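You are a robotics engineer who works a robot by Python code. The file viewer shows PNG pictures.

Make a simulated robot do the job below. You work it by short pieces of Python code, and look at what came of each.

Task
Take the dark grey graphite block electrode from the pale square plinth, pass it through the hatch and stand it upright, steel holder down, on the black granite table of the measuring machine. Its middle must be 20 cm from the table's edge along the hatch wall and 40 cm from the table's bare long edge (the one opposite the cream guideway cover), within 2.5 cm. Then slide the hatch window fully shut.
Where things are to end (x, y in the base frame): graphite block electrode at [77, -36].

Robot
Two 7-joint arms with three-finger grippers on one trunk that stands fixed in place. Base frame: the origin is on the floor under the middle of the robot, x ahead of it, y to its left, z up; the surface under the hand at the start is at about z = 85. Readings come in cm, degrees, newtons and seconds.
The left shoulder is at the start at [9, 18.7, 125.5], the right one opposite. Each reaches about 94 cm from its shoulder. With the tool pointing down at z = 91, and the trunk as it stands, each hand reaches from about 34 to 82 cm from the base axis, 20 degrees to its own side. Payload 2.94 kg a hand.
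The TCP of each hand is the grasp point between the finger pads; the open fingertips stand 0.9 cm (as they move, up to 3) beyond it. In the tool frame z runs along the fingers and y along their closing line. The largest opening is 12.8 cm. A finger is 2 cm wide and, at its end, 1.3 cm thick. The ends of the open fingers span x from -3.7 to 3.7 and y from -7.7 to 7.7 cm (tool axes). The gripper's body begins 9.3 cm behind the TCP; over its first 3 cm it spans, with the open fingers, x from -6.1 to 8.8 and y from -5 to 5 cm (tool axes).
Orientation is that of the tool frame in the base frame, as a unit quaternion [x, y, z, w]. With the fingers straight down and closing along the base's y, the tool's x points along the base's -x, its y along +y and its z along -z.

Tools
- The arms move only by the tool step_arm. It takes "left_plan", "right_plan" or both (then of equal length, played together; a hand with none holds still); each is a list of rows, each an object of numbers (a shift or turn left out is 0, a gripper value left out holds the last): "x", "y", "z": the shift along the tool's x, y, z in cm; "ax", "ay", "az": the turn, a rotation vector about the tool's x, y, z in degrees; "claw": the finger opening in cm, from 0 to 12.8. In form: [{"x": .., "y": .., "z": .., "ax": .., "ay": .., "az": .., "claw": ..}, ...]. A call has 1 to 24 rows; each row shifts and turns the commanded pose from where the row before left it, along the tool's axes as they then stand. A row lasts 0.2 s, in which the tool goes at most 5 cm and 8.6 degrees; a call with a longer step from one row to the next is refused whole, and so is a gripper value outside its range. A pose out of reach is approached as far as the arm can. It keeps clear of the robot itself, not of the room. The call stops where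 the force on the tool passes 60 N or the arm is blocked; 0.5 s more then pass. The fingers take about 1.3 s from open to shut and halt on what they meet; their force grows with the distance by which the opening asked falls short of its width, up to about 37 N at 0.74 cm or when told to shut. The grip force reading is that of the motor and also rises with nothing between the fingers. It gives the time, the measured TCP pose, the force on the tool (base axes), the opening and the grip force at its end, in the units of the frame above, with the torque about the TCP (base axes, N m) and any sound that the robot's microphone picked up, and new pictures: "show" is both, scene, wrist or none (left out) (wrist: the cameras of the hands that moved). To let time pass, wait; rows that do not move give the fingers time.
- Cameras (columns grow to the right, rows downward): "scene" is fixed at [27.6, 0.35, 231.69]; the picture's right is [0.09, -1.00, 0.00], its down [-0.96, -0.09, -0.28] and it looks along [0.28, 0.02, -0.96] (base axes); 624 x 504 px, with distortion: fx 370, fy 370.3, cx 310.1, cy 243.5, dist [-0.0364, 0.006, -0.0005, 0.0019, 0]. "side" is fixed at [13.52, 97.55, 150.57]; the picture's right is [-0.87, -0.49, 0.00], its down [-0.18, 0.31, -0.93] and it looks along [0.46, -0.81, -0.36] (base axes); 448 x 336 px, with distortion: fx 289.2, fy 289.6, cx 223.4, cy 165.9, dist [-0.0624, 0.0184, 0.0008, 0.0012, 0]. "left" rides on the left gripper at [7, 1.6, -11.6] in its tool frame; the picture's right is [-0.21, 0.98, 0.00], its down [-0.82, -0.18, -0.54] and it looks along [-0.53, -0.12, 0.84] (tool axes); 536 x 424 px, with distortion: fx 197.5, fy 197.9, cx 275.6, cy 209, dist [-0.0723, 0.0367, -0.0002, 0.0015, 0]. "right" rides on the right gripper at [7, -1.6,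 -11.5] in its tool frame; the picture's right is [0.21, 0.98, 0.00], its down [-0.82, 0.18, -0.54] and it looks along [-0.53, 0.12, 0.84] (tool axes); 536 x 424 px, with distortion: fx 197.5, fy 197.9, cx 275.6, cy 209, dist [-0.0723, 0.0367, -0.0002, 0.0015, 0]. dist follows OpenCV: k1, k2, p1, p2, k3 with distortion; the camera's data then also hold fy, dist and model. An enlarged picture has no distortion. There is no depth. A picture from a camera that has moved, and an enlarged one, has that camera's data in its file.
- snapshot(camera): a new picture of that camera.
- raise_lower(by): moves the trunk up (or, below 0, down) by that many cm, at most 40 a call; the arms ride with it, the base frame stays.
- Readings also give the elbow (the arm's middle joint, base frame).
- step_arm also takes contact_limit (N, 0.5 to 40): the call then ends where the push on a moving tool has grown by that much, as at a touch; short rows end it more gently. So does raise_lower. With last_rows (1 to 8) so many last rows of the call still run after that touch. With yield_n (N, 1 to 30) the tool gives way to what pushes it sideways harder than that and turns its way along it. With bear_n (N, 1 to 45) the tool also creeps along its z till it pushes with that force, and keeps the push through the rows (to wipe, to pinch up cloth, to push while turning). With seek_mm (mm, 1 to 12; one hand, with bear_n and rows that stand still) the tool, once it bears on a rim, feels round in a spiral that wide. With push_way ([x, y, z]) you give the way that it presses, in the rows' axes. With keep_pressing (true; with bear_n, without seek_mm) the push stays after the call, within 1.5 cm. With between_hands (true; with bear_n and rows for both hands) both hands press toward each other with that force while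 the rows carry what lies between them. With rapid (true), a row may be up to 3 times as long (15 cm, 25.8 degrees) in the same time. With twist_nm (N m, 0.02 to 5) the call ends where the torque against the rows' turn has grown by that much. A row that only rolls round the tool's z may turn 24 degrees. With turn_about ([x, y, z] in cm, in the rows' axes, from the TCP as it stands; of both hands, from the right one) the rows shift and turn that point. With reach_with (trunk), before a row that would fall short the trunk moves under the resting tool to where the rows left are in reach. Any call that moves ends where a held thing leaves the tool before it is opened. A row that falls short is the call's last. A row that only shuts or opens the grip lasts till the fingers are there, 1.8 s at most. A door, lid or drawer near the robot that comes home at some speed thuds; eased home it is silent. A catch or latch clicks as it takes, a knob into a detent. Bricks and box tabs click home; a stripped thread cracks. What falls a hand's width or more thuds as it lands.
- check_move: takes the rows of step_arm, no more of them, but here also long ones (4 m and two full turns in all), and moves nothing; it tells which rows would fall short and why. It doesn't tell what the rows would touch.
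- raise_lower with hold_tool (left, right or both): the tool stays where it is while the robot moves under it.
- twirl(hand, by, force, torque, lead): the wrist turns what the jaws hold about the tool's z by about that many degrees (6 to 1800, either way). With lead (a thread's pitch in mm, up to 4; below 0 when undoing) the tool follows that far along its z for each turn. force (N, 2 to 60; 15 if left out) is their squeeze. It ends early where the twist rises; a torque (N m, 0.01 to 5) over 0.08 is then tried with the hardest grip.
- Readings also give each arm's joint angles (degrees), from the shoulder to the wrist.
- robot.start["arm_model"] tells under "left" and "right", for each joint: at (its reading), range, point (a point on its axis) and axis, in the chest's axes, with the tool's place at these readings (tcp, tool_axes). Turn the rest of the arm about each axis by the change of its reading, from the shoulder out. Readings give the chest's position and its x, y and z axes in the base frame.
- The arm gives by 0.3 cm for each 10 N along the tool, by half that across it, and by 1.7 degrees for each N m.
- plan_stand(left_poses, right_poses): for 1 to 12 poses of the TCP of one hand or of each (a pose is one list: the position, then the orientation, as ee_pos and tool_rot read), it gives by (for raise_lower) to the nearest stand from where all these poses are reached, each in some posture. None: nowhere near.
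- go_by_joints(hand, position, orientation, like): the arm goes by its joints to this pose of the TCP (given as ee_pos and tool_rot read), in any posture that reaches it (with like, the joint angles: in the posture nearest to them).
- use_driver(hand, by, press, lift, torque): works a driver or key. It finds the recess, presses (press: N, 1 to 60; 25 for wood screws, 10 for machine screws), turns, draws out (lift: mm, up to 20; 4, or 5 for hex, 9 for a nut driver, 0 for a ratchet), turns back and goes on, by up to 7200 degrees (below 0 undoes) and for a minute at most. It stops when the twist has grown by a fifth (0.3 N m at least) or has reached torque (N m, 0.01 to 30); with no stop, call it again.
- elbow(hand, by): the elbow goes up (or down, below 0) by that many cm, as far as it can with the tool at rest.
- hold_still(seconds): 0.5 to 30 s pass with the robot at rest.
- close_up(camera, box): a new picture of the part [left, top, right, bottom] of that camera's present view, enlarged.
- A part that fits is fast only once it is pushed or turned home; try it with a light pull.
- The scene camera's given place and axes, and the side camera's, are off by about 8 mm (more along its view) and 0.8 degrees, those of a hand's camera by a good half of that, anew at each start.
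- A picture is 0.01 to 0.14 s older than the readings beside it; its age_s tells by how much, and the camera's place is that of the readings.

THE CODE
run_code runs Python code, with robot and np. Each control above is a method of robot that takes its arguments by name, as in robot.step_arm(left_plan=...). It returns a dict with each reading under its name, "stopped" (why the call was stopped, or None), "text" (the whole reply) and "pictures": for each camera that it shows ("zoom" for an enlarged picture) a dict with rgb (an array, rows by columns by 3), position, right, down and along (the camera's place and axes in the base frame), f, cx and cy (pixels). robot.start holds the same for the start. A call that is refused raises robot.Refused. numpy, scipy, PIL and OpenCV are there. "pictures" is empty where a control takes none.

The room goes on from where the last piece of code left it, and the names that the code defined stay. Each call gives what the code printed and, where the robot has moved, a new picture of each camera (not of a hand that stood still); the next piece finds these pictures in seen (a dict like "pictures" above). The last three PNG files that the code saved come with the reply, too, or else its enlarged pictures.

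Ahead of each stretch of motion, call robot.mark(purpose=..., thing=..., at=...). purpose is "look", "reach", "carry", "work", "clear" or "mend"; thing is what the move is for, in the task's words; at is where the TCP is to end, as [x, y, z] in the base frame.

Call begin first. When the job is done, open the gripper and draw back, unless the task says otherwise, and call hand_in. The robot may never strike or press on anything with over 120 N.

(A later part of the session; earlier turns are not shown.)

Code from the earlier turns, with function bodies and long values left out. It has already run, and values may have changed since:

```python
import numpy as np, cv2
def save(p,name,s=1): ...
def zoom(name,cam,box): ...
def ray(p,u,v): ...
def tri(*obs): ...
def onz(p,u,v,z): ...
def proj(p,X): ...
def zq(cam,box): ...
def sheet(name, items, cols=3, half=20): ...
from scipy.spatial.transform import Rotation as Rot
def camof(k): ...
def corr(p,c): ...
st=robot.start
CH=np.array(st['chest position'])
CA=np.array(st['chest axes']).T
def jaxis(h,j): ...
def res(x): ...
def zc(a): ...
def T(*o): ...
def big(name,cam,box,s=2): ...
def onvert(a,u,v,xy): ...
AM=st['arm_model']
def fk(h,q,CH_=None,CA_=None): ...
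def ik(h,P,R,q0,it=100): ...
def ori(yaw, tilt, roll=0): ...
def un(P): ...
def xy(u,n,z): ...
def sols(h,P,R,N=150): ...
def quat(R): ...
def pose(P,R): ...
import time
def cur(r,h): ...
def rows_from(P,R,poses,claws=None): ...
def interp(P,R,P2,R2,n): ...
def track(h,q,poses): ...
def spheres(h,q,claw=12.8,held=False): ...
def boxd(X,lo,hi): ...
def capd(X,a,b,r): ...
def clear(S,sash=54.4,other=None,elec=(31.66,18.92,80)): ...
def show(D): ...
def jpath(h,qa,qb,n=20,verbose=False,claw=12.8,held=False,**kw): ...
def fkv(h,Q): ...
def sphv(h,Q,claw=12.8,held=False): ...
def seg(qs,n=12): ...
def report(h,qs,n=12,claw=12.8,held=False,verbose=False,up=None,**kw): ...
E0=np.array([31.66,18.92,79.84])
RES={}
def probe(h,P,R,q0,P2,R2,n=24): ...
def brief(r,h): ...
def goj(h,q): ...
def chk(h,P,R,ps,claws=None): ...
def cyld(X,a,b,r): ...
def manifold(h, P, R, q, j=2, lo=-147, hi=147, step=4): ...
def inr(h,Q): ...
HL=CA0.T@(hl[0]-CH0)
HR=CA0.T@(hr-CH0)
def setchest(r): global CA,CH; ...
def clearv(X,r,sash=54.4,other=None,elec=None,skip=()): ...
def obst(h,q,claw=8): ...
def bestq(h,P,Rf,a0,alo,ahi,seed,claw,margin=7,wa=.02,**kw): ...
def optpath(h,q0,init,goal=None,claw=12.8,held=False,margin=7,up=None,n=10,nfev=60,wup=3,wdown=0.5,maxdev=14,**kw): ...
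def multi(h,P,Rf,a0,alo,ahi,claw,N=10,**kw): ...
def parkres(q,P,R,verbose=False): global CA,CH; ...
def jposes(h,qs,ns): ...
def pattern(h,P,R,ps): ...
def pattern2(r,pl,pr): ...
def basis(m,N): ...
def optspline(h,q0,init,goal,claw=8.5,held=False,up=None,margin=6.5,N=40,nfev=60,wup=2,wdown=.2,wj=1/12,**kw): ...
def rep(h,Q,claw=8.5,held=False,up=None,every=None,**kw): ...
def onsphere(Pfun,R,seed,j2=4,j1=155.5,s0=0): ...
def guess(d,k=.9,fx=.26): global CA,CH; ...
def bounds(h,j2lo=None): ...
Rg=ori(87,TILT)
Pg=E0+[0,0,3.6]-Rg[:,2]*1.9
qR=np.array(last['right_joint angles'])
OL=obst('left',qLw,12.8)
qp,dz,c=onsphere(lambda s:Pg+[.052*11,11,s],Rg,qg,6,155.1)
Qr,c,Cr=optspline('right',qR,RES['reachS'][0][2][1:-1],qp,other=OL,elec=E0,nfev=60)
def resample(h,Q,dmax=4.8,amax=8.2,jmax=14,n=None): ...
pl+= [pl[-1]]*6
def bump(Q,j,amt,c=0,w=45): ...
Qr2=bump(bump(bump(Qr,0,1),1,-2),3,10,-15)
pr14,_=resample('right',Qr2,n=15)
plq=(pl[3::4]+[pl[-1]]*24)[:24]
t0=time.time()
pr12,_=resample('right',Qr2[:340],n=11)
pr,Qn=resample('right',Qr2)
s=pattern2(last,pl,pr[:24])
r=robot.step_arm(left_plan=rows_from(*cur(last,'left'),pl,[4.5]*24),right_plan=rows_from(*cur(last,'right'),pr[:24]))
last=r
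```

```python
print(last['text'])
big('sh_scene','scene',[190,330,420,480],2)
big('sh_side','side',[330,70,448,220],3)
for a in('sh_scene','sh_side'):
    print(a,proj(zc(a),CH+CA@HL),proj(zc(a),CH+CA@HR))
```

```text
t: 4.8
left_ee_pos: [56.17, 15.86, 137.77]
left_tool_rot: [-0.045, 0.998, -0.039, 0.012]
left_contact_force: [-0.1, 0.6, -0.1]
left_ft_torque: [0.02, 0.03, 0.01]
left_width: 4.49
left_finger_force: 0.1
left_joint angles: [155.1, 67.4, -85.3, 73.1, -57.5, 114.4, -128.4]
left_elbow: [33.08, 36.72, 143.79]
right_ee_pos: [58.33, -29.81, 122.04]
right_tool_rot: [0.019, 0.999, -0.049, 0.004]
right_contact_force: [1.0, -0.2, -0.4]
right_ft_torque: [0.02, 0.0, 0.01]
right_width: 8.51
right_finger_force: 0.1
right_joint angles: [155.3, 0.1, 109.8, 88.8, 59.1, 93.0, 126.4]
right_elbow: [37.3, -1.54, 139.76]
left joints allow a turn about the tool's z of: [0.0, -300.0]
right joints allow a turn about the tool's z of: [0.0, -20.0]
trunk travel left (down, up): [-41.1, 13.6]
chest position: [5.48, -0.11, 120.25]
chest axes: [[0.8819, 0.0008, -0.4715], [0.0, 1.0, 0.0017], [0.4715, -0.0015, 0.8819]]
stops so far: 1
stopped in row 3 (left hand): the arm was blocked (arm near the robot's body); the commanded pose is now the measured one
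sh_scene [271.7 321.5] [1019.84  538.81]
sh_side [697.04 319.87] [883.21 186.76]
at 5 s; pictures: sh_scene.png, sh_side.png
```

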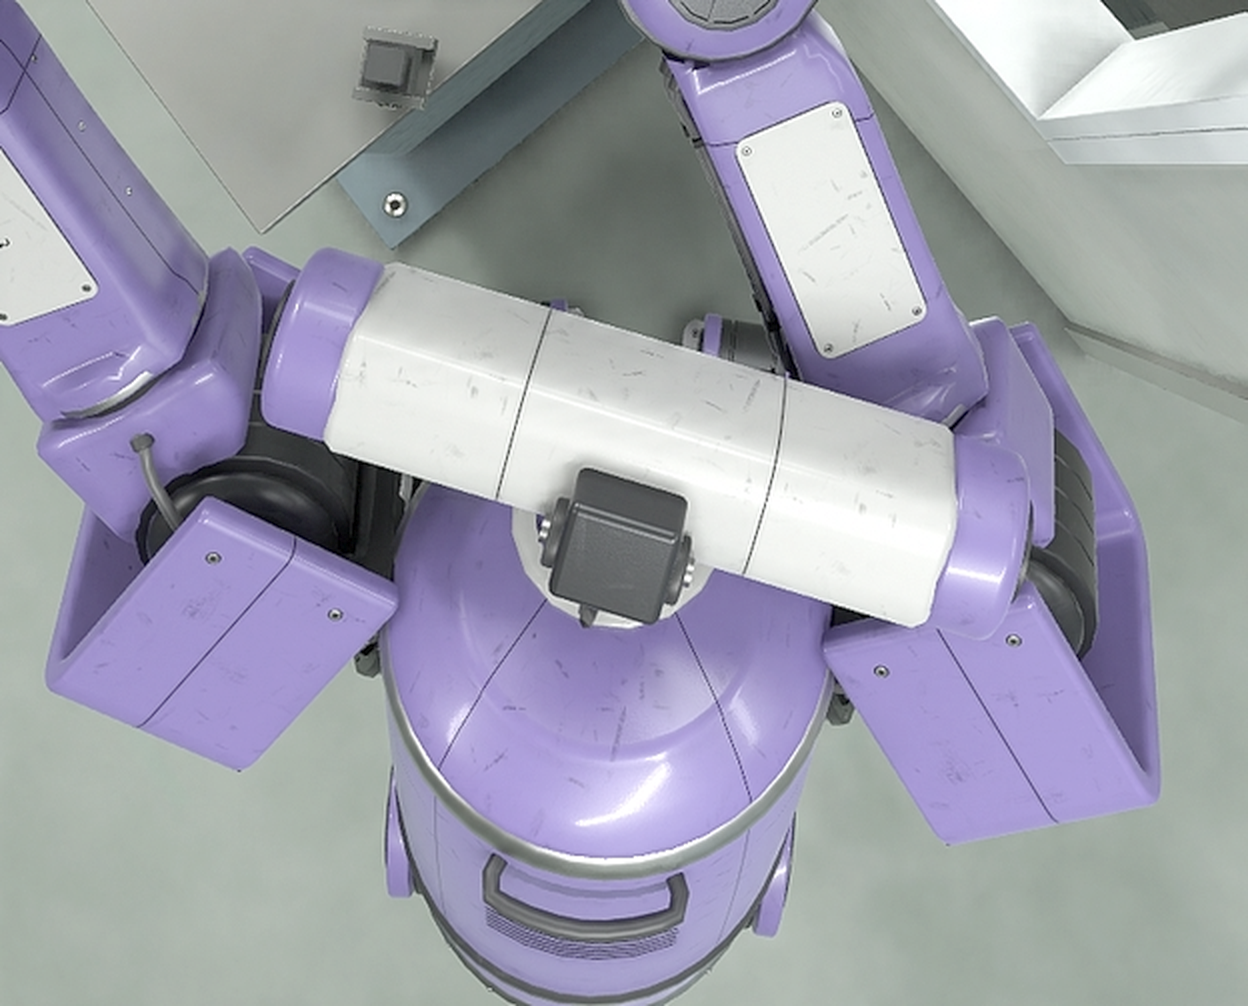

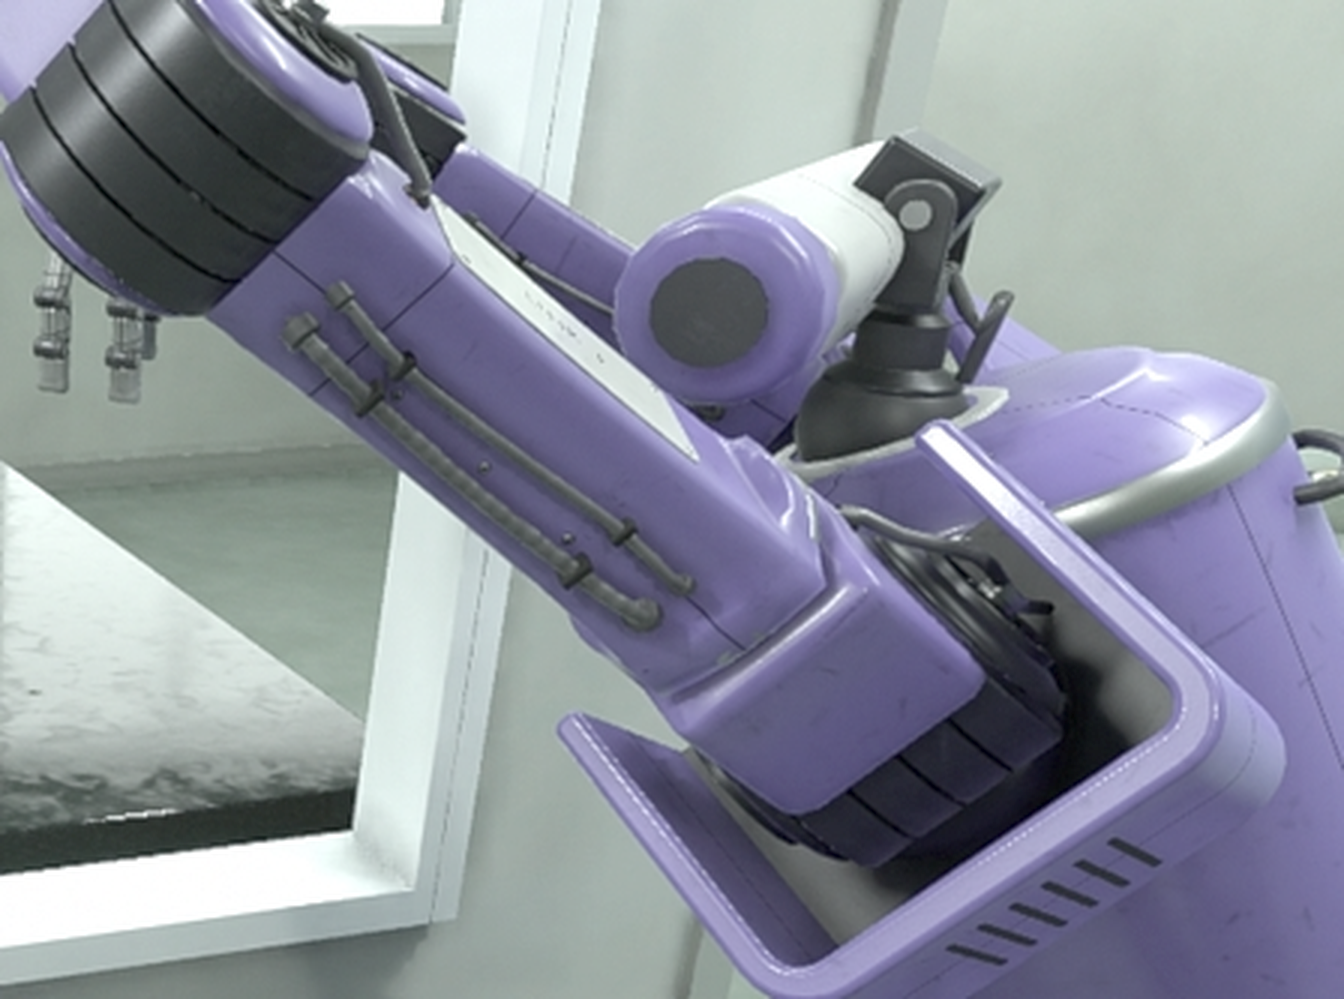

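```python
qL=np.array(last['left_joint angles']); qR=np.array(last['right_joint angles'])
qLw=np.array([154,120,-98,66,-62,70,-100.]); rep('left',seg([qL,qLw],20),4.5,every=5,other=obst('right',qR))
pl,Ql=resample('left',np.vstack([qL,seg([qL,qLw],100)]),dmax=4.2)
s=pattern2(last,pl,None); print(s); assert 'x' not in s
robot.mark(purpose='clear',thing='graphite block electrode',at=[round(float(v),1) for v in pl[-1][0]])
r=robot.step_arm(left_plan=rows_from(*cur(last,'left'),pl)); last=r; setchest(r); brief(r,'left')
```

```text
len 51.0 turn 102 {}
    [ 155.   70.  -86.   73.  -58.  112. -127.] [ 57.  18. 138.] [ 0.06 -0.12 -0.99]  {}
    [ 155.   83.  -89.   71.  -59.  101. -120.] [ 61.  28. 138.] [ 0.26 -0.31 -0.91]  {}
    [ 154.   96.  -92.   69.  -60.   90. -113.] [ 62.  41. 138.] [ 0.5  -0.37 -0.79]  {}
    [ 154.  109.  -95.   67.  -61.   79. -106.] [ 60.  55. 136.] [ 0.71 -0.3  -0.63]  {}
    [ 154.  120.  -98.   66.  -62.   70. -100.] [ 56.  66. 133.] [ 0.84 -0.16 -0.52]  {}
l:..............
t 5.5 stopped stopped in row 2 (left hand): the arm was blocked (arm near the robot's body); the commanded pose is now the measured one
  ee_pos [55.91, 16.11, 137.68]
  tool_rot [-0.045, 0.998, -0.042, 0.012]
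  contact_force [0.3, 0.1, 0.2]
  ft_torque [0.03, -0.03, 0.01]
  width 4.49
  finger_force 0.0
  joint angles [154.9, 67.7, -84.9, 73.3, -57.6, 114.5, -128.2]
  elbow [33.48, 36.5, 143.62]
  chest [5.43, -0.07, 120.06] {"left joints allow a turn about the tool's z of": [0.0, -300.0], 'stops so far': 2, 'stopped in row 2 (left hand)': "the arm was blocked (arm near the robot's body); the commanded pose is now the measured one"}
at 6 s; pictures: scene, left, side
```

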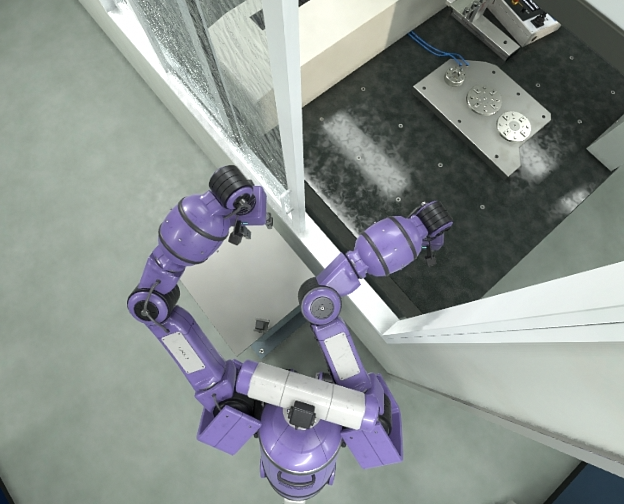

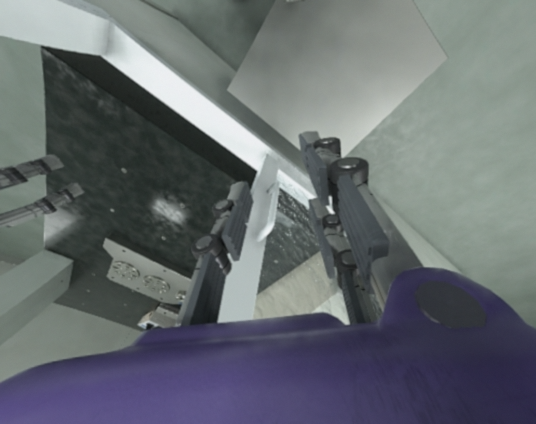

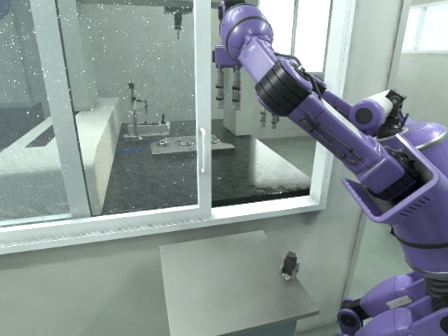

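```python
brief(last,'right')
for h in('left','right'):
    q=np.array(last[h+'_joint angles']); P,R=cur(last,h); P0,R0,_=fkv(h,q)
    for j in range(7):
        o=[]
        for sg in(1,-1):
            b=q.copy(); b[j]+=sg*(12 if j!=6 else 36)
            ps=[(P+p-P0[0],r_@R0[0].T@R) for p,r_ in jposes(h,[q,b],[12])[0]]
            o.append(pattern2(last,ps if h=='left' else None,ps if h=='right' else None)[:38])
        print(h,j+1,o)
```

```text
t 5.5 stopped stopped in row 2 (left hand): the arm was blocked (arm near the robot's body); the commanded pose is now the measured one
  ee_pos [58.31, -29.7, 122.09]
  tool_rot [0.017, 0.999, -0.05, 0.004]
  contact_force [-0.6, -0.1, 0.3]
  ft_torque [0.02, -0.01, 0.01]
  width 8.51
  finger_force 0.1
  joint angles [155.3, 0.1, 109.7, 88.7, 59.1, 93.0, 126.5]
  elbow [37.3, -1.54, 139.76]
  chest [5.43, -0.07, 120.06] {"left joints allow a turn about the tool's z of": [0.0, -300.0], 'stops so far': 2, 'stopped in row 2 (left hand)': "the arm was blocked (arm near the robot's body); the commanded pose is now the measured one"}
left 1 ['l:............', 'l:............']
left 2 ['l:............', 'l:............']
left 3 ['l:............', 'l:............']
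left 4 ['l:............', 'l:............']
left 5 ['l:............', 'l:............']
left 6 ['l:..........xx (1 is at the shoulder) ', 'l:............']
left 7 ['l:............', 'l:............']
right 1 ["r:......xxxxxx  meet the robot's body ", 'r:............']
right 2 ['r:............', "r:..xxxxxxxxxx  meet the robot's body "]
right 3 ['r:............', 'r:............']
right 4 ['r:............', 'r:............']
right 5 ['r:............', 'r:............']
right 6 ['r:............', 'r:............']
right 7 ['r:............', 'r:............']
at 6 s; pictures: scene, side
```

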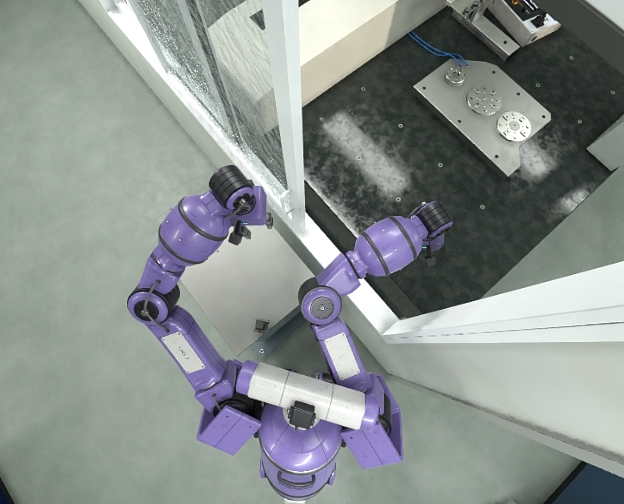

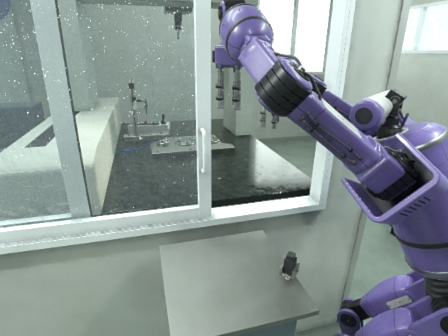

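```python
qL=np.array(last['left_joint angles']); qR=np.array(last['right_joint angles'])
for j2 in(50,70,85):
    a=np.array([159,j2,-146.5,90,-60,50,-110.]); b=a.copy(); b[0]=139
    print('left j2',j2,pattern2(last,jposes('left',[qL,a,b],[4,20])[0],None))
a=np.array([155,5,146.5,90,50,70,124.]); b=a.copy(); b[0]=145
print('right',pattern2(last,None,jposes('right',[qR,a,b],[4,10])[0]))
for j2 in(1,5,9,13):
    a=np.array([155,j2,90,90,60,114.5,124.]); b=a.copy(); b[0]=165
    print('right j1 up, j2',j2,pattern2(last,None,jposes('right',[qR,a,b],[4,20])[0]))
```

```text
left j2 50 l:........xxxxxxxxxxxxxxxx  meet the robot's body short by 0.9 cm and 1.0 degrees
left j2 70 l:........xxxxxxxxxxxxxxxx  meet the robot's body short by 0.7 cm and 1.0 degrees
left j2 85 l:........xxxxxxxxxxxxxxxx  meet the robot's body short by 0.6 cm and 1.0 degrees
right r:....xxxxxxxxxx  meet the robot's body short by 0.6 cm and 1.0 degrees
right j1 up, j2 1 r:............xxxxxxxxxxxx  meet the robot's body short by 0.4 cm and 0.0 degrees
right j1 up, j2 5 r:...........xxxxxxxxxxxxx  meet the robot's body short by 0.4 cm and 1.0 degrees
right j1 up, j2 9 r:..........xxxxxxxxxxxxxx  meet the robot's body short by 0.3 cm and 0.0 degrees
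right j1 up, j2 13 r:.........xxxxxxxxxx.xxxx  meet the robot's body short by 0.3 cm and 0.0 degrees
at 6 s; pictures: scene, side
```

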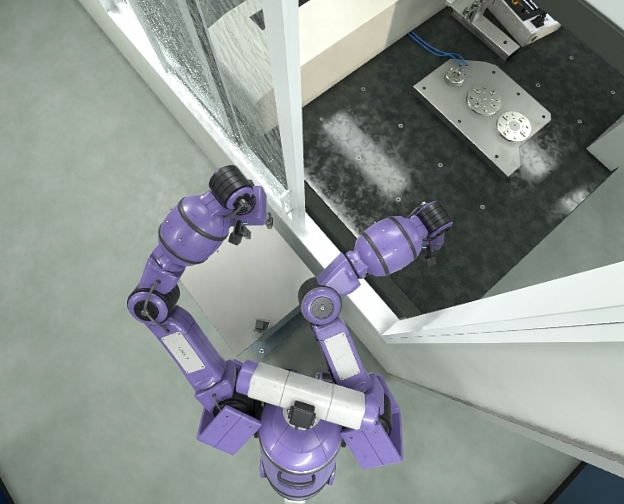

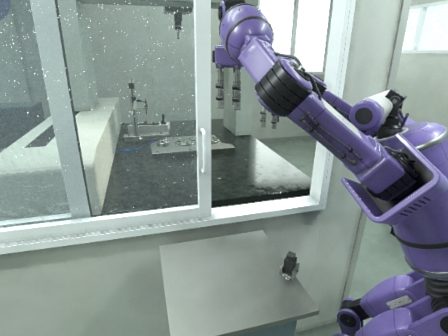

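```python
qLw=np.array([163,120,-108,66,-62,65,-95.]); report('left',[qL,qLw],claw=4.5,other=obst('right',qR))
robot.mark(purpose='clear',thing='graphite block electrode',at=[round(float(v),1) for v in fk('left',qLw)[0]])
try: last=goj('left',qLw); setchest(last)
except robot.Refused as e: print('refused',e)
```

```text
-> [ 163.  120. -108.   66.  -62.   65.  -95.] P [ 58.  66. 132.] z [ 0.87 -0.15 -0.47] el [ 12.  55. 128.] dev 6.7 sink 0.0 len 53.0  {}
refused it found no way there; nothing moved
at 6 s; pictures: scene, side
```

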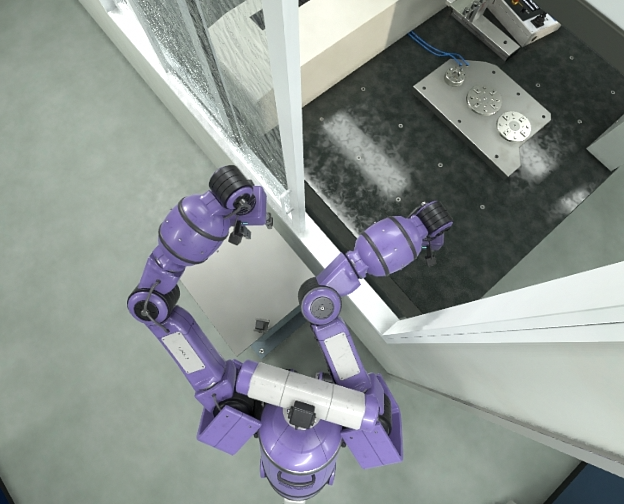

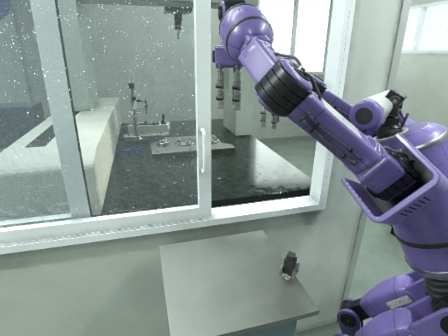

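```python
M=manifold('left',*cur(last,'left'),qL,lo=-125,hi=-85,step=8)
for q in M: print(q.round(0),fk('left',q)[2][3].round(1))
robot.mark(purpose='mend',thing='left arm',at=last['left_ee_pos'])
try:
    r=robot.elbow(hand='left',by=3); brief(r,'left'); last=r; setchest(r)
except robot.Refused as e: print('refused',e)
```

```text
[ 177.   63. -125.   73.  -40.  101. -141.] [ 27.6  33.9 150.3]
[ 177.   63. -125.   73.  -40.  101. -141.] [ 27.6  33.9 150.3]
[ 173.   65. -117.   73.  -44.  104. -138.] [ 28.7  34.8 149. ]
[ 169.   66. -109.   73.  -47.  106. -135.] [ 29.8  35.5 147.7]
[ 164.   67. -101.   73.  -51.  109. -133.] [ 31.   36.1 146.3]
[ 160.   68.  -93.   73.  -54.  112. -130.] [ 32.1  36.4 145. ]
[ 155.   68.  -85.   73.  -57.  115. -128.] [ 33.3  36.6 143.7]
t 6.6 stopped None
  ee_pos [55.97, 16.32, 137.63]
  tool_rot [-0.045, 0.998, -0.042, 0.012]
  contact_force [0.2, 0.1, -0.2]
  ft_torque [-0.06, -0.01, 0.01]
  width 4.49
  finger_force 0.1
  joint angles [163.5, 67.4, -100.1, 73.4, -51.3, 109.1, -132.3]
  elbow [31.01, 36.15, 146.41]
  chest [5.47, -0.04, 120.08] {'stops so far': 2}
at 7 s; pictures: scene, side
```

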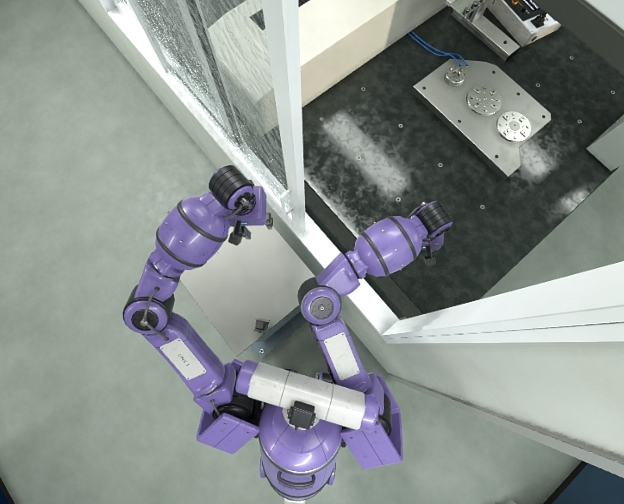

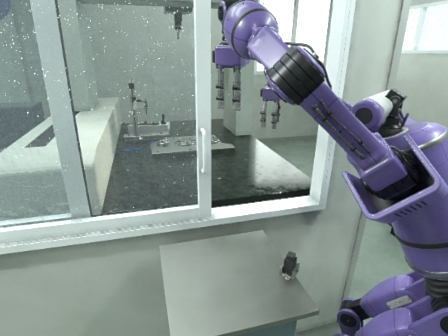

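```python
AM['left']['range'][0]=[154.6,170]
def bounds(h,j2lo=None):
    rg=np.array(AM[h]['range'],float); lo=rg[:,0]+8; hi=rg[:,1]-8; lo[3]=42; hi[3]=140; lo[2]=-142; hi[2]=142; lo[5]=-106; hi[5]=106
    if h=='right': lo[0],hi[0]=155.0,155.2; lo[1],hi[1]=1,6
    else: lo[0],hi[0]=159,167; lo[1]=45
    return lo,hi
qpark=np.array([155.8,6,10,60,-160,-60,-70.])
for d in(2,5,8):
  guess(d); report('right',[qpark,qpark+.01],sash=3.7,claw=8.5)
  for tilt in(85,72,60):
    print('d',d,'tilt',tilt); q=np.array([160,80,-135,110,-95,-25,15.])
    for u in (57.8,32,19,7.1):
        y0=-50-42*(57.8-u)/50.7
        q,a=bestq('left',xy(u,40.1,116.5)-ori(y0,tilt)[:,2]*1.6,lambda y:ori(y,tilt,180),[y0],[-98],[-25],q,1.3,other=obst('right',qpark),skip=('handle','sash','jamb'),wa=.1)
setchest(last)
qL=np.array(last['left_joint angles'])
for j1 in(156,160,165):
    a=np.array([j1,64,-146.5,130,-60,50,-110.]); b=a.copy(); b[1]=24
    print('left j2 limit, 2/row from 64; j1',j1,pattern2(last,jposes('left',[qL,a,b],[4,20])[0],None))
```

```text
-> [ 156.    6.   10.   60. -160.  -60.  -70.] P [ 16.  -6. 190.] z [-0.7  -0.5   0.52] el [ 34.  -2. 145.] dev 0.0 sink -0.0 len 0.0  {'head': (4.4, 2)}
d 2 tilt 85
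[ 68.  14. 117.] [-25.] [ 159.   84. -142.  127.  -14.  -37.  -49.] err 3.0 el [ 27.  46. 140.] {}
[ 50.  -4. 117.] [-61.] [ 159.   72. -142.  140.  -52.  -38.  -22.] err 1.5 el [ 31.  40. 143.] {}
[ 42. -13. 117.] [-80.] [ 159.   54. -142.  140.  -67.  -50.  -10.] err 0.2 el [ 36.  30. 146.] {}
[ 33. -22. 117.] [-95.] [ 159.   45. -131.  139.  -68.  -46.   -6.] err 1.5 el [ 37.  24. 147.] {'head': (6.0, 2), 'other': (4.7, 5)}
d 2 tilt 72
[ 68.  14. 117.] [-29.] [ 159.   84. -142.  122.   -9.  -22.  -54.] err 0.1 el [ 27.  46. 141.] {}
[ 50.  -4. 117.] [-74.] [ 159.   76. -138.  131.  -98.  -18.   21.] err 0.0 el [ 30.  42. 143.] {}
[ 42. -13. 117.] [-88.] [ 159.   63. -132.  135.  -89.  -23.   14.] err 0.0 el [ 34.  35. 145.] {}
[ 33. -22. 117.] [-98.] [ 159.   48. -123.  135.  -73.  -27.    3.] err 0.1 el [ 36.  26. 147.] {'head': (6.6, 2), 'other': (3.1, 5)}
d 2 tilt 60
[ 68.  14. 117.] [-46.] [ 159.   84. -139.  108.  -22.   11.  -47.] err 0.0 el [ 27.  45. 141.] {}
[ 51.  -4. 117.] [-74.] [ 159.   77. -128.  129.   -8.    8.  -63.] err 0.0 el [ 29.  42. 143.] {}
[ 42. -14. 117.] [-91.] [ 161.   64. -125.  131.   37.   12. -107.] err 0.0 el [ 33.  35. 146.] {'other': (6.7, 7)}
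[ 33. -22. 117.] [-98.] [ 159.   51. -114.  132.   88.    7. -153.] err 0.2 el [ 36.  27. 147.] {'head': (7.1, 2), 'other': (-0.4, 6)}
 -> [ 156.    6.   10.   60. -160.  -60.  -70.] P [ 20.  -6. 186.] z [-0.67 -0.5   0.55] el [ 36.  -2. 141.] dev 0.0 sink -0.0 len 0.0  {'head': (4.4, 2)}
d 5 tilt 85
[ 68.  14. 117.] [-31.] [ 159.   88. -142.  124.  -34.  -32.  -37.] err 0.1 el [ 27.  47. 135.] {}
[ 50.  -4. 117.] [-75.] [ 159.   78. -140.  132.  -93.  -31.   12.] err 0.0 el [ 31.  43. 138.] {}
[ 42. -13. 117.] [-93.] [ 159.   63. -135.  133.  -95.  -39.   15.] err 0.0 el [ 36.  35. 141.] {'other': (6.1, 12)}
[ 33. -22. 117.] [-98.] [ 159.   48. -125.  137.  -72.  -41.   -3.] err 0.2 el [ 38.  26. 142.] {'head': (6.6, 2), 'other': (3.0, 12)}
d 5 tilt 72
[ 68.  14. 117.] [-45.] [ 159.   91. -135.  113. -145.   -5.   72.] err 0.0 el [ 26.  48. 135.] {}
[ 50.  -4. 117.] [-76.] [ 159.   83. -128.  131. -132.  -12.   56.] err 0.0 el [ 29.  45. 137.] {'other': (7.9, 12)}
[ 42. -13. 117.] [-98.] [ 161.   66. -127.  128. -127.  -26.   51.] err 0.1 el [ 34.  36. 141.] {'other': (4.0, 12)}
[ 33. -22. 117.] [-98.] [ 159.   54. -115.  136.  -71.  -17.    3.] err 0.2 el [ 37.  29. 142.] {'head': (7.7, 5), 'other': (1.0, 6)}
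d 5 tilt 60
[ 68.  14. 117.] [-49.] [ 159.   88. -129.  107.  -36.   20.  -35.] err 0.0 el [ 27.  47. 136.] {}
[ 51.  -4. 117.] [-78.] [ 165.   79. -127.  126.  -11.   16.  -59.] err 0.0 el [ 29.  43. 140.] {'other': (6.4, 12)}
[ 42. -14. 117.] [-98.] [ 167.   64. -126.  126.   24.   23.  -95.] err 0.2 el [ 33.  35. 144.] {'other': (2.8, 12)}
[ 33. -22. 117.] [-97.] [ 159.   56. -105.  133.  -41.    3.  -20.] err 0.3 el [ 37.  30. 143.] {'head': (7.4, 5), 'other': (-2.4, 6)}
 -> [ 156.    6.   10.   60. -160.  -60.  -70.] P [ 24.  -6. 183.] z [-0.65 -0.5   0.58] el [ 38.  -2. 136.] dev 0.0 sink -0.0 len 0.0  {'sash': (8.0, 3), 'handle': (8.2, 3), 'head': (4.4, 2)}
d 8 tilt 85
[ 68.  14. 117.] [-48.] [ 159.   94. -135.  114. -104.  -17.   27.] err 0.0 el [ 26.  49. 129.] {}
[ 50.  -4. 117.] [-79.] [ 159.   84. -130.  131. -113.  -25.   33.] err 0.0 el [ 30.  46. 132.] {'other': (6.8, 12)}
[ 42. -13. 117.] [-98.] [ 160.   68. -127.  131. -111.  -34.   32.] err 0.2 el [ 36.  37. 136.] {'other': (1.7, 12)}
[ 33. -22. 117.] [-98.] [ 162.   53. -120.  138.  -69.  -35.   -2.] err 0.3 el [ 38.  28. 139.] {'head': (7.0, 5), 'other': (-0.1, 12)}
d 8 tilt 72
[ 68.  14. 117.] [-50.] [ 160.   94. -127.  111.  -13.   13.  -61.] err 0.0 el [ 26.  49. 130.] {}
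[ 50.  -4. 117.] [-89.] [ 160.   82. -123.  121.   17.   29.  -95.] err 0.1 el [ 31.  44. 134.] {'other': (5.6, 12)}
[ 42. -13. 117.] [-98.] [ 167.   68. -126.  129.   47.   25. -120.] err 0.3 el [ 34.  37. 139.] {'other': (-0.6, 12)}
[ 33. -22. 117.] [-98.] [ 166.   57. -114.  135.  100.   15. -163.] err 0.3 el [ 36.  30. 141.] {'head': (6.0, 5), 'other': (-1.6, 6)}
d 8 tilt 60
[ 68.  14. 117.] [-50.] [ 165.   90. -127.  106.  -41.   25.  -29.] err 0.0 el [ 27.  48. 132.] {}
[ 51.  -4. 117.] [-97.] [ 161.   77. -118.  113.   -3.   42.  -75.] err 0.1 el [ 32.  42. 135.] {'other': (4.5, 12)}
[ 42. -14. 117.] [-96.] [ 161.   71. -109.  127.  -11.   22.  -57.] err 0.3 el [ 34.  38. 137.] {'other': (-1.6, 11)}
[ 33. -22. 117.] [-91.] [ 164.   57. -100.  136. -106.   10.   53.] err 0.3 el [ 36.  30. 140.] {'head': (4.4, 6), 'other': (-5.1, 7)}
left j2 limit, 2/row from 64; j1 156 l:...xxxxxxxxxxxxxxxxxxxxx  meet the robot's body short by 7.9 cm and 5.0 degrees
left j2 limit, 2/row from 64; j1 160 l:...xxxxxxxxxxxxxxxxxxxxx  meet the robot's body short by 2.0 cm and 1.0 degrees
left j2 limit, 2/row from 64; j1 165 l:.................xxxxxxx  meet the robot's body short by 0.4 cm and 3.0 degrees
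at 7 s; pictures: scene, side
```

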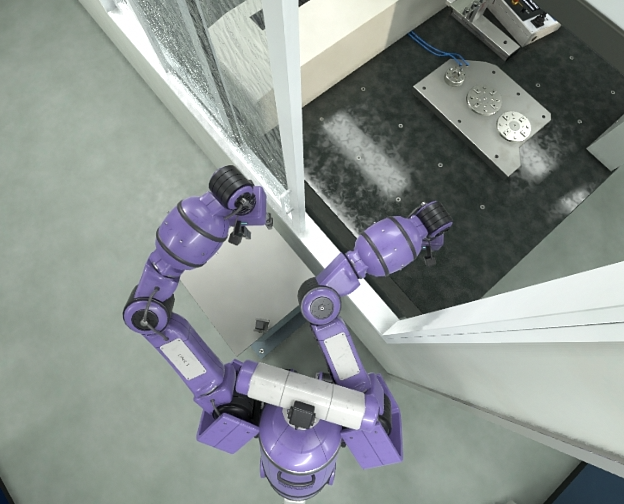

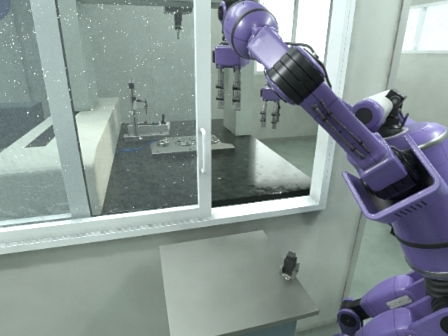

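```python
qLw=np.array([165,120,-118,72,-50,15,-55.]); report('left',[qL,qLw,np.array([163,100,-138,128,-40,-28,-32.])],claw=4.5,other=obst('right',qR))
for d in(10,17): guess(d); rep('left',qLw[None],4.5,every=1)
setchest(last); OL=obst('left',qLw,4.5); rep('right',Qr2,other=OL,elec=E0); rep('right',RES['carryS'][0][0],5,True,other=OL)
robot.mark(purpose='clear',thing='graphite block electrode',at=[round(float(v),1) for v in fk('left',qLw)[0]])
X,r_,P_,R_=sphv('left',seg([qL,qLw],30),4.5); D=clearv(X,r_,other=obst('right',qR),skip=('head','torso')); assert min(v.min() for v in D.values())>4
try: last=goj('left',qLw); setchest(last)
except robot.Refused as e: print('refused',e)
```

```text
-> [ 165.  120. -118.   72.  -50.   15.  -55.] P [ 65.  71. 142.] z [0.98 0.14 0.15] el [ 12.  55. 127.] dev 11.1 sink -0.3 len 61.0  {}
 -> [ 163.  100. -138.  128.  -40.  -28.  -32.] P [ 64.  16. 128.] z [ 0.84 -0.53  0.11] el [ 21.  51. 135.] dev 8.7 sink 0.0 len 60.0  {'sash': (6.9, 16), 'handle': (3.5, 16)}
len 0.0 turn 0 {}
    [ 165.  120. -118.   72.  -50.   15.  -55.] [ 68.  71. 129.] [0.99 0.14 0.04]  {}
len 0.0 turn 0 {}
    [ 165.  120. -118.   72.  -50.   15.  -55.] [ 71.  71. 114.] [ 0.99  0.14 -0.07]  {}
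len 202.0 turn 298 {'jamb': (5.7, 18), 'plinth': (6.1, 14), 'elec': (3.4, 12), 'other': (5.8, 16)}
len 177.0 turn 170 {'sash': (4.2, 19), 'plinth': (0.5, 19), 'head': (8.4, 1), 'other': (7.0, 6)}
refused it found no way there; nothing moved
at 7 s; pictures: scene, side
```

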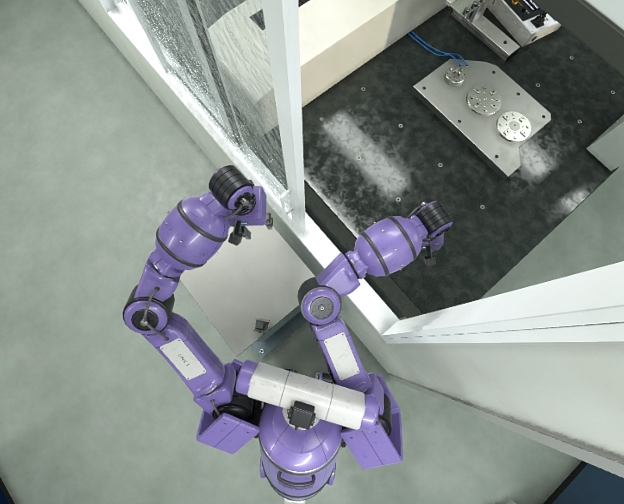

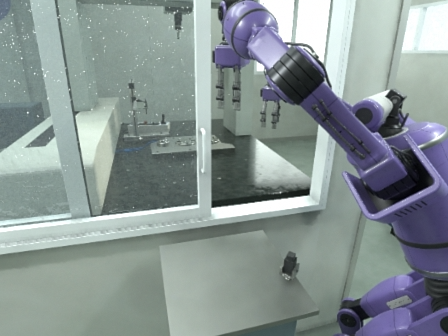

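```python
def jac(h,q):
    p,Rt,pts,axs=fk(h,q); return np.vstack([np.cross(axs,p-pts).T/30,axs.T])
def nullv(h,q):
    n=np.linalg.svd(jac(h,q))[2][-1]; return n*np.sign(n[0])
def ikfree(h,P,R,q,W=None):
    q=np.array(q,float); W=np.ones(7) if W is None else W
    for i in range(30):
        p,Rt,_,_=fk(h,q); e=np.r_[(P-p)/30,Rot.from_matrix(R@Rt.T).as_rotvec()]
        if np.linalg.norm(e)<2e-4: break
        J=jac(h,q); q+=np.degrees(W*(J.T@np.linalg.solve((J*W)@J.T+1e-5*np.eye(6),e)))
    return q
for h,a,b in(('left',[156.4,61.8,-86.6,73.6,-56.6,115.3,-128.8],[155.1,67.4,-85.3,73.1,-57.5,114.4,-128.4]),
             ('right',[154.5,0.4,119.1,93.3,62.8,87.2,124.5],[155.3,0.1,109.8,88.8,59.1,93.0,126.4]),
             ('right',[154.6,2.8,125.2,91.6,59.1,83.4,127.6],[154.5,0.4,119.1,93.3,62.8,87.2,124.5]),
             ('left',[152.5,60.8,-85.7,72.2,-57.3,115.2,-129.9],[156.4,61.8,-86.6,73.6,-56.6,115.3,-128.8])):
    a=np.array(a);b=np.array(b); P,R,_,_=fk(h,b); q=ikfree(h,P,R,a); n=nullv(h,b)
    print(h,'minnorm',q.round(1),'n',n,'drift',((b-q)@n).round(2),'mid-range pull',((np.array(st['arm_model'][h]['range']).mean(1)-b)@n).round(1),'elbow',fk(h,a)[2][3],fk(h,b)[2][3])
```

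```text
left minnorm [ 155.8   67.4  -86.5   73.1  -57.   114.  -128.7] n [ 0.44  0.03 -0.77  0.    0.32 -0.28 -0.19] drift -1.55 mid-range pull -37.5 elbow [ 34.49  33.27 144.86] [ 33.36  36.51 143.7 ]
right minnorm [157.7   1.1 113.4  88.8  56.6  90.6 127.9] n [ 0.42  0.15  0.62 -0.01 -0.43 -0.42  0.25] drift -5.8 mid-range pull -23.0 elbow [ 37.71  -1.83 138.8 ] [ 37.14  -1.71 139.6 ]
right minnorm [157.8   2.4 124.   93.2  59.1  83.5 126.5] n [ 0.4   0.23  0.59 -0.01 -0.43 -0.45  0.23] drift -8.35 mid-range pull -16.0 elbow [ 38.23  -3.06 139.12] [ 37.71  -1.83 138.8 ]
left minnorm [ 155.4   61.7  -84.8   73.6  -57.4  116.  -128.3] n [ 0.43  0.02 -0.76  0.    0.33 -0.3  -0.22] drift 2.32 mid-range pull -38.1 elbow [ 35.97  32.95 143.36] [ 34.49  33.27 144.86]
at 7 s; pictures: none, as the robot has not moved
```

```python
qLw=np.array([163,120,-110,68,-52,60,-100.])
pl,Ql=resample('left',np.vstack([qL,seg([qL,qLw],100)]),dmax=4.7)
s=pattern2(last,pl,None); print(s); assert 'x' not in s
robot.mark(purpose='clear',thing='graphite block electrode',at=[round(float(v),1) for v in pl[-1][0]])
r=robot.step_arm(left_plan=rows_from(*cur(last,'left'),pl)); last=r; setchest(r); brief(r,'left')
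```

```text
l:..............
t 8.9 stopped stopped in row 10 (left hand): the arm was blocked (arm near the robot's body); the commanded pose is now the measured one
  ee_pos [63.41, 38.55, 138.41]
  tool_rot [-0.426, 0.821, -0.349, 0.147]
  contact_force [0.3, -0.9, -0.8]
  ft_torque [0.05, 0.02, 0.05]
  width 4.49
  finger_force 0.0
  joint angles [160.7, 96.8, -102.3, 70.7, -52.7, 82.1, -113.6]
  elbow [21.65, 50.01, 137.01]
  chest [5.45, -0.22, 120.26] {"left joints allow a turn about the tool's z of": [20.0, -280.0], 'stops so far': 3, 'stopped in row 10 (left hand)': "the arm was blocked (arm near the robot's body); the commanded pose is now the measured one"}
at 9 s; pictures: scene, left, side
```

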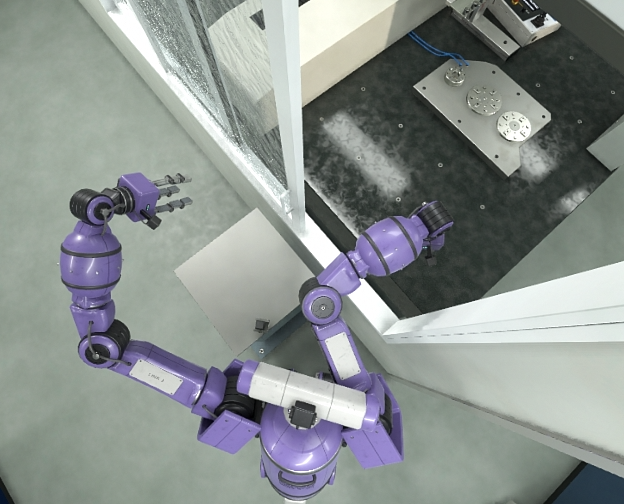

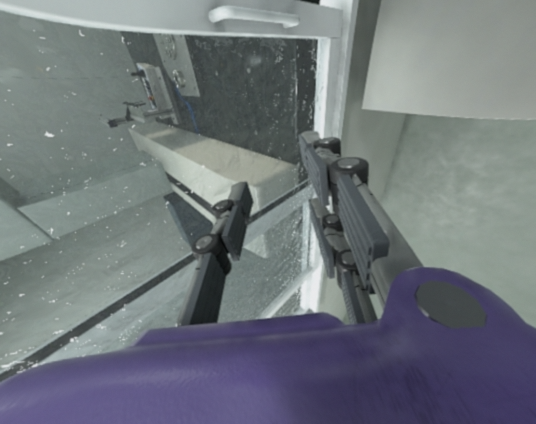

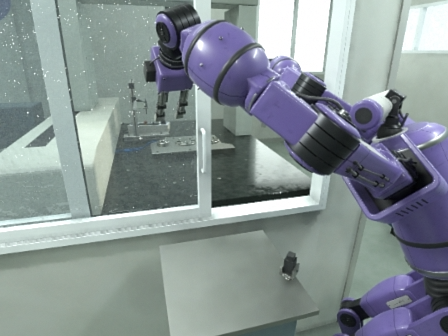

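```python
q=qL.copy()
for i,(p,R_) in enumerate(pl):
    q=ikfree('left',p,R_,q); print(i+1,q.round(1),Ql[i].round(1)[:3],np.linalg.svd(jac('left',q))[1][-1].round(3))
print(last['left_joint angles'],last['right_joint angles'])
qL=np.array(last['left_joint angles']); OL=obst('left',qL,4.5); rep('right',Qr2,other=OL,elec=E0); rep('right',RES['carryS'][0][0],5,True,other=OL)
big('sh_scene','scene',[140,330,320,480],2)
big('sh_side','side',[330,70,448,220],3)
```

```text
1 [ 163.    71.6 -100.3   73.4  -51.7  105.6 -130. ] [ 163.5   71.2 -100.8] 0.393
2 [ 162.7   75.4 -100.4   72.9  -51.9  102.2 -127.6] [ 163.4   74.9 -101.5] 0.385
3 [ 162.2   79.1 -100.6   72.5  -52.1   98.9 -125.2] [ 163.4   78.7 -102.2] 0.377
4 [ 161.8   82.9 -100.7   72.1  -52.3   95.5 -122.8] [ 163.4   82.4 -102.9] 0.369
5 [ 161.4   86.6 -100.9   71.7  -52.5   92.1 -120.5] [ 163.3   86.2 -103.6] 0.361
6 [ 160.9   90.4 -101.1   71.2  -52.6   88.6 -118.2] [ 163.3   89.9 -104.3] 0.353
7 [ 160.3   94.1 -101.3   70.8  -52.6   85.1 -115.9] [ 163.3   93.6 -105. ] 0.345
8 [ 159.7   97.8 -101.5   70.4  -52.5   81.6 -113.7] [ 163.2   97.4 -105.7] 0.336
9 [ 159.1  101.5 -101.8   70.   -52.3   78.  -111.5] [ 163.2  101.1 -106.4] 0.327
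10 [ 158.4  105.2 -102.2   69.5  -52.    74.3 -109.4] [ 163.1  104.9 -107.2] 0.317
11 [ 157.7  108.8 -102.7   69.1  -51.5   70.6 -107.3] [ 163.1  108.7 -107.9] 0.306
12 [ 157.   112.5 -103.4   68.7  -50.7   66.7 -105.3] [ 163.1  112.4 -108.6] 0.294
13 [ 156.4  116.1 -104.4   68.3  -49.8   62.8 -103.4] [ 163.   116.2 -109.3] 0.282
14 [ 155.9  119.7 -105.6   67.8  -48.7   58.8 -101.6] [ 163.  120. -110.] 0.271
[160.7, 96.8, -102.3, 70.7, -52.7, 82.1, -113.6] [155.2, 0.1, 109.7, 88.7, 59.2, 93.1, 126.5]
len 202.0 turn 298 {'jamb': (5.5, 18), 'plinth': (6.3, 14), 'elec': (3.6, 12), 'other': (-1.7, 18)}
len 177.0 turn 170 {'sash': (4.2, 19), 'plinth': (0.7, 19), 'head': (8.4, 1), 'other': (-2.0, 16)}
at 9 s; pictures: sh_scene.png, sh_side.png
```

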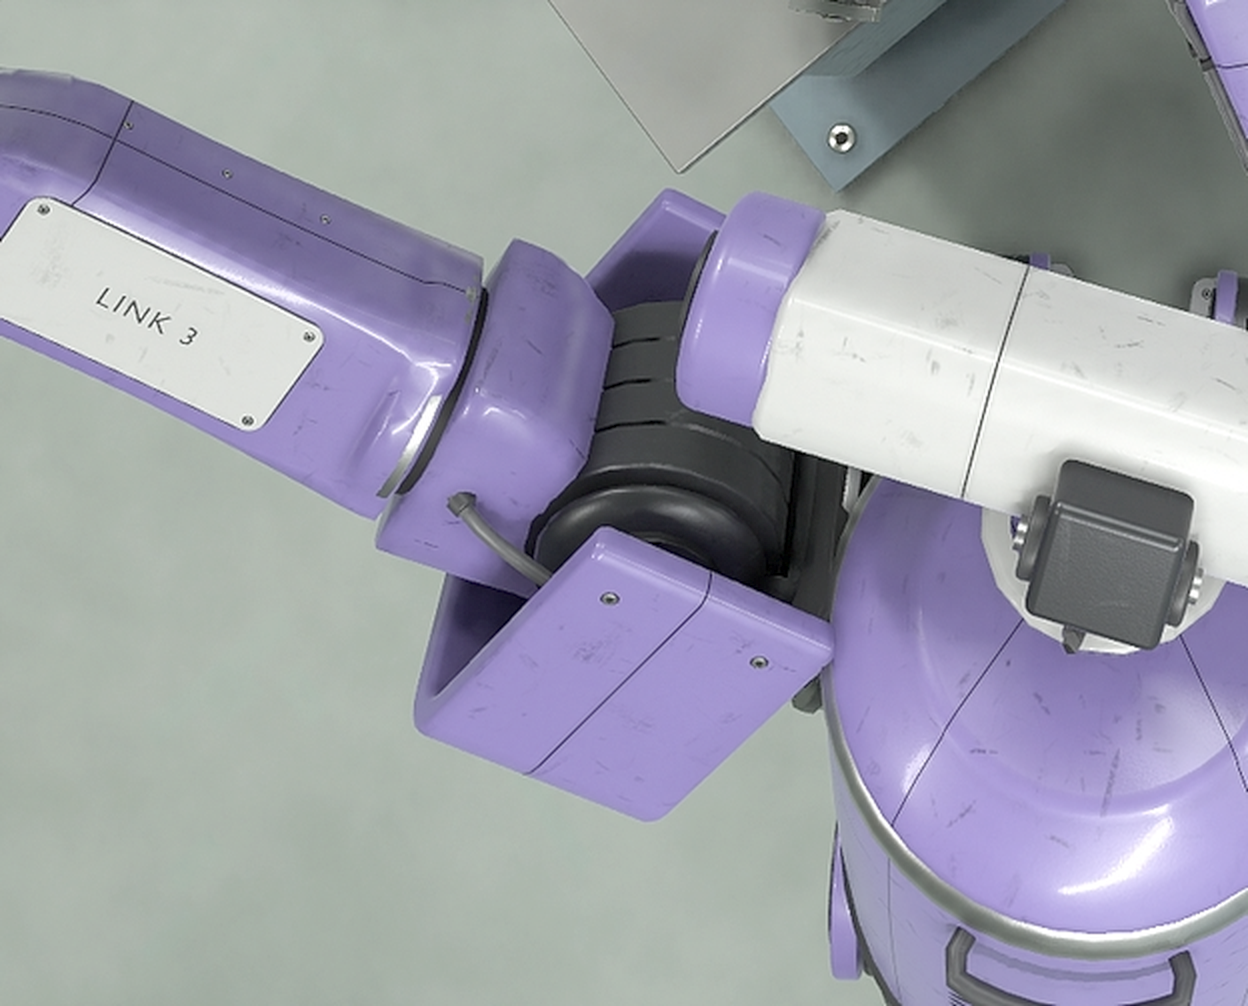

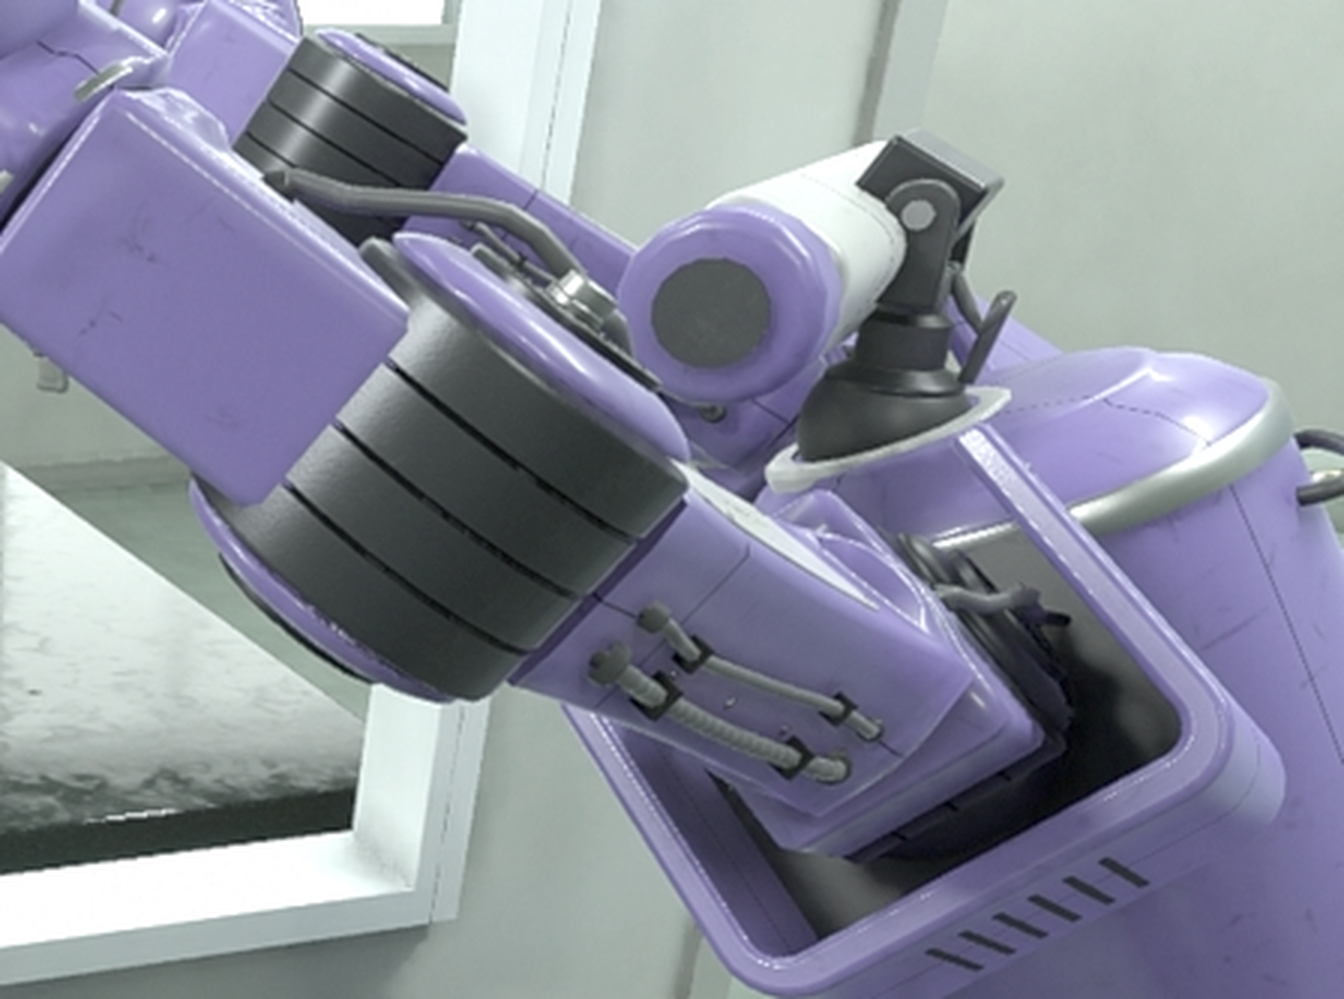

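```python
qR=np.array(last['right_joint angles']); t0=time.time()
for j3 in(130,120,110,100,70,45,25):
  for j2 in(0,5):
    a=np.array([154.7,j2,j3,88 if j3>60 else 60,60,114.8,110.]); b=a.copy(); b[0]=162.7
    print('j3',j3,'j2',j2,'0.5/row from 154.7',pattern2(last,None,jposes('right',[qR,a,b],[6,16])[0])[:26],nullv('right',a).round(2),round(time.time()-t0))
```

```text
j3 130 j2 0 0.5/row from 154.7 r:.............xxxxxxxxx   [ 0.35  0.3   0.62 -0.01 -0.35 -0.44  0.28] 0
j3 130 j2 5 0.5/row from 154.7 r:............xxxxxxxxxx   [ 0.35  0.31  0.61 -0.01 -0.36 -0.45  0.29] 1
j3 120 j2 0 0.5/row from 154.7 r:..............xxxxxxxx   [ 0.4   0.23  0.63 -0.01 -0.35 -0.43  0.28] 1
j3 120 j2 5 0.5/row from 154.7 r:............xxxxxxxxxx   [ 0.4   0.24  0.61 -0.01 -0.36 -0.44  0.28] 2
j3 110 j2 0 0.5/row from 154.7 r:.............xxxxxxxxx   [ 0.43  0.16  0.64 -0.01 -0.34 -0.43  0.28] 2
j3 110 j2 5 0.5/row from 154.7 r:............xxxxxxxxxx   [ 0.43  0.16  0.62 -0.01 -0.35 -0.44  0.28] 3
j3 100 j2 0 0.5/row from 154.7 r:..............xxxxxxxx   [ 0.45  0.08  0.65 -0.01 -0.34 -0.43  0.27] 3
j3 100 j2 5 0.5/row from 154.7 r:............xxxxxxxxxx   [ 0.45  0.08  0.62 -0.01 -0.35 -0.44  0.28] 3
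j3 70 j2 0 0.5/row from 154.7 r:..............xxxxxxxx   [ 0.43 -0.16  0.64  0.01 -0.34 -0.43  0.27] 4
j3 70 j2 5 0.5/row from 154.7 r:............xxxxxxx.xx   [ 0.43 -0.16  0.62  0.01 -0.35 -0.44  0.28] 4
j3 45 j2 0 0.5/row from 154.7 r:.............xxxxxxxxx   [ 0.24 -0.24  0.69  0.01 -0.51 -0.32  0.2 ] 5
j3 45 j2 5 0.5/row from 154.7 r:...........xxxxxxxxxxx   [ 0.24 -0.25  0.68  0.01 -0.52 -0.33  0.21] 8
j3 25 j2 0 0.5/row from 154.7 r:............xxxxxxxxxx   [ 0.14 -0.32  0.67  0.01 -0.53 -0.33  0.21] 9
j3 25 j2 5 0.5/row from 154.7 r:........xxxxxxxxxxxxxx   [ 0.14 -0.32  0.67  0.01 -0.53 -0.33  0.21] 9
at 9 s; pictures: scene, side
```

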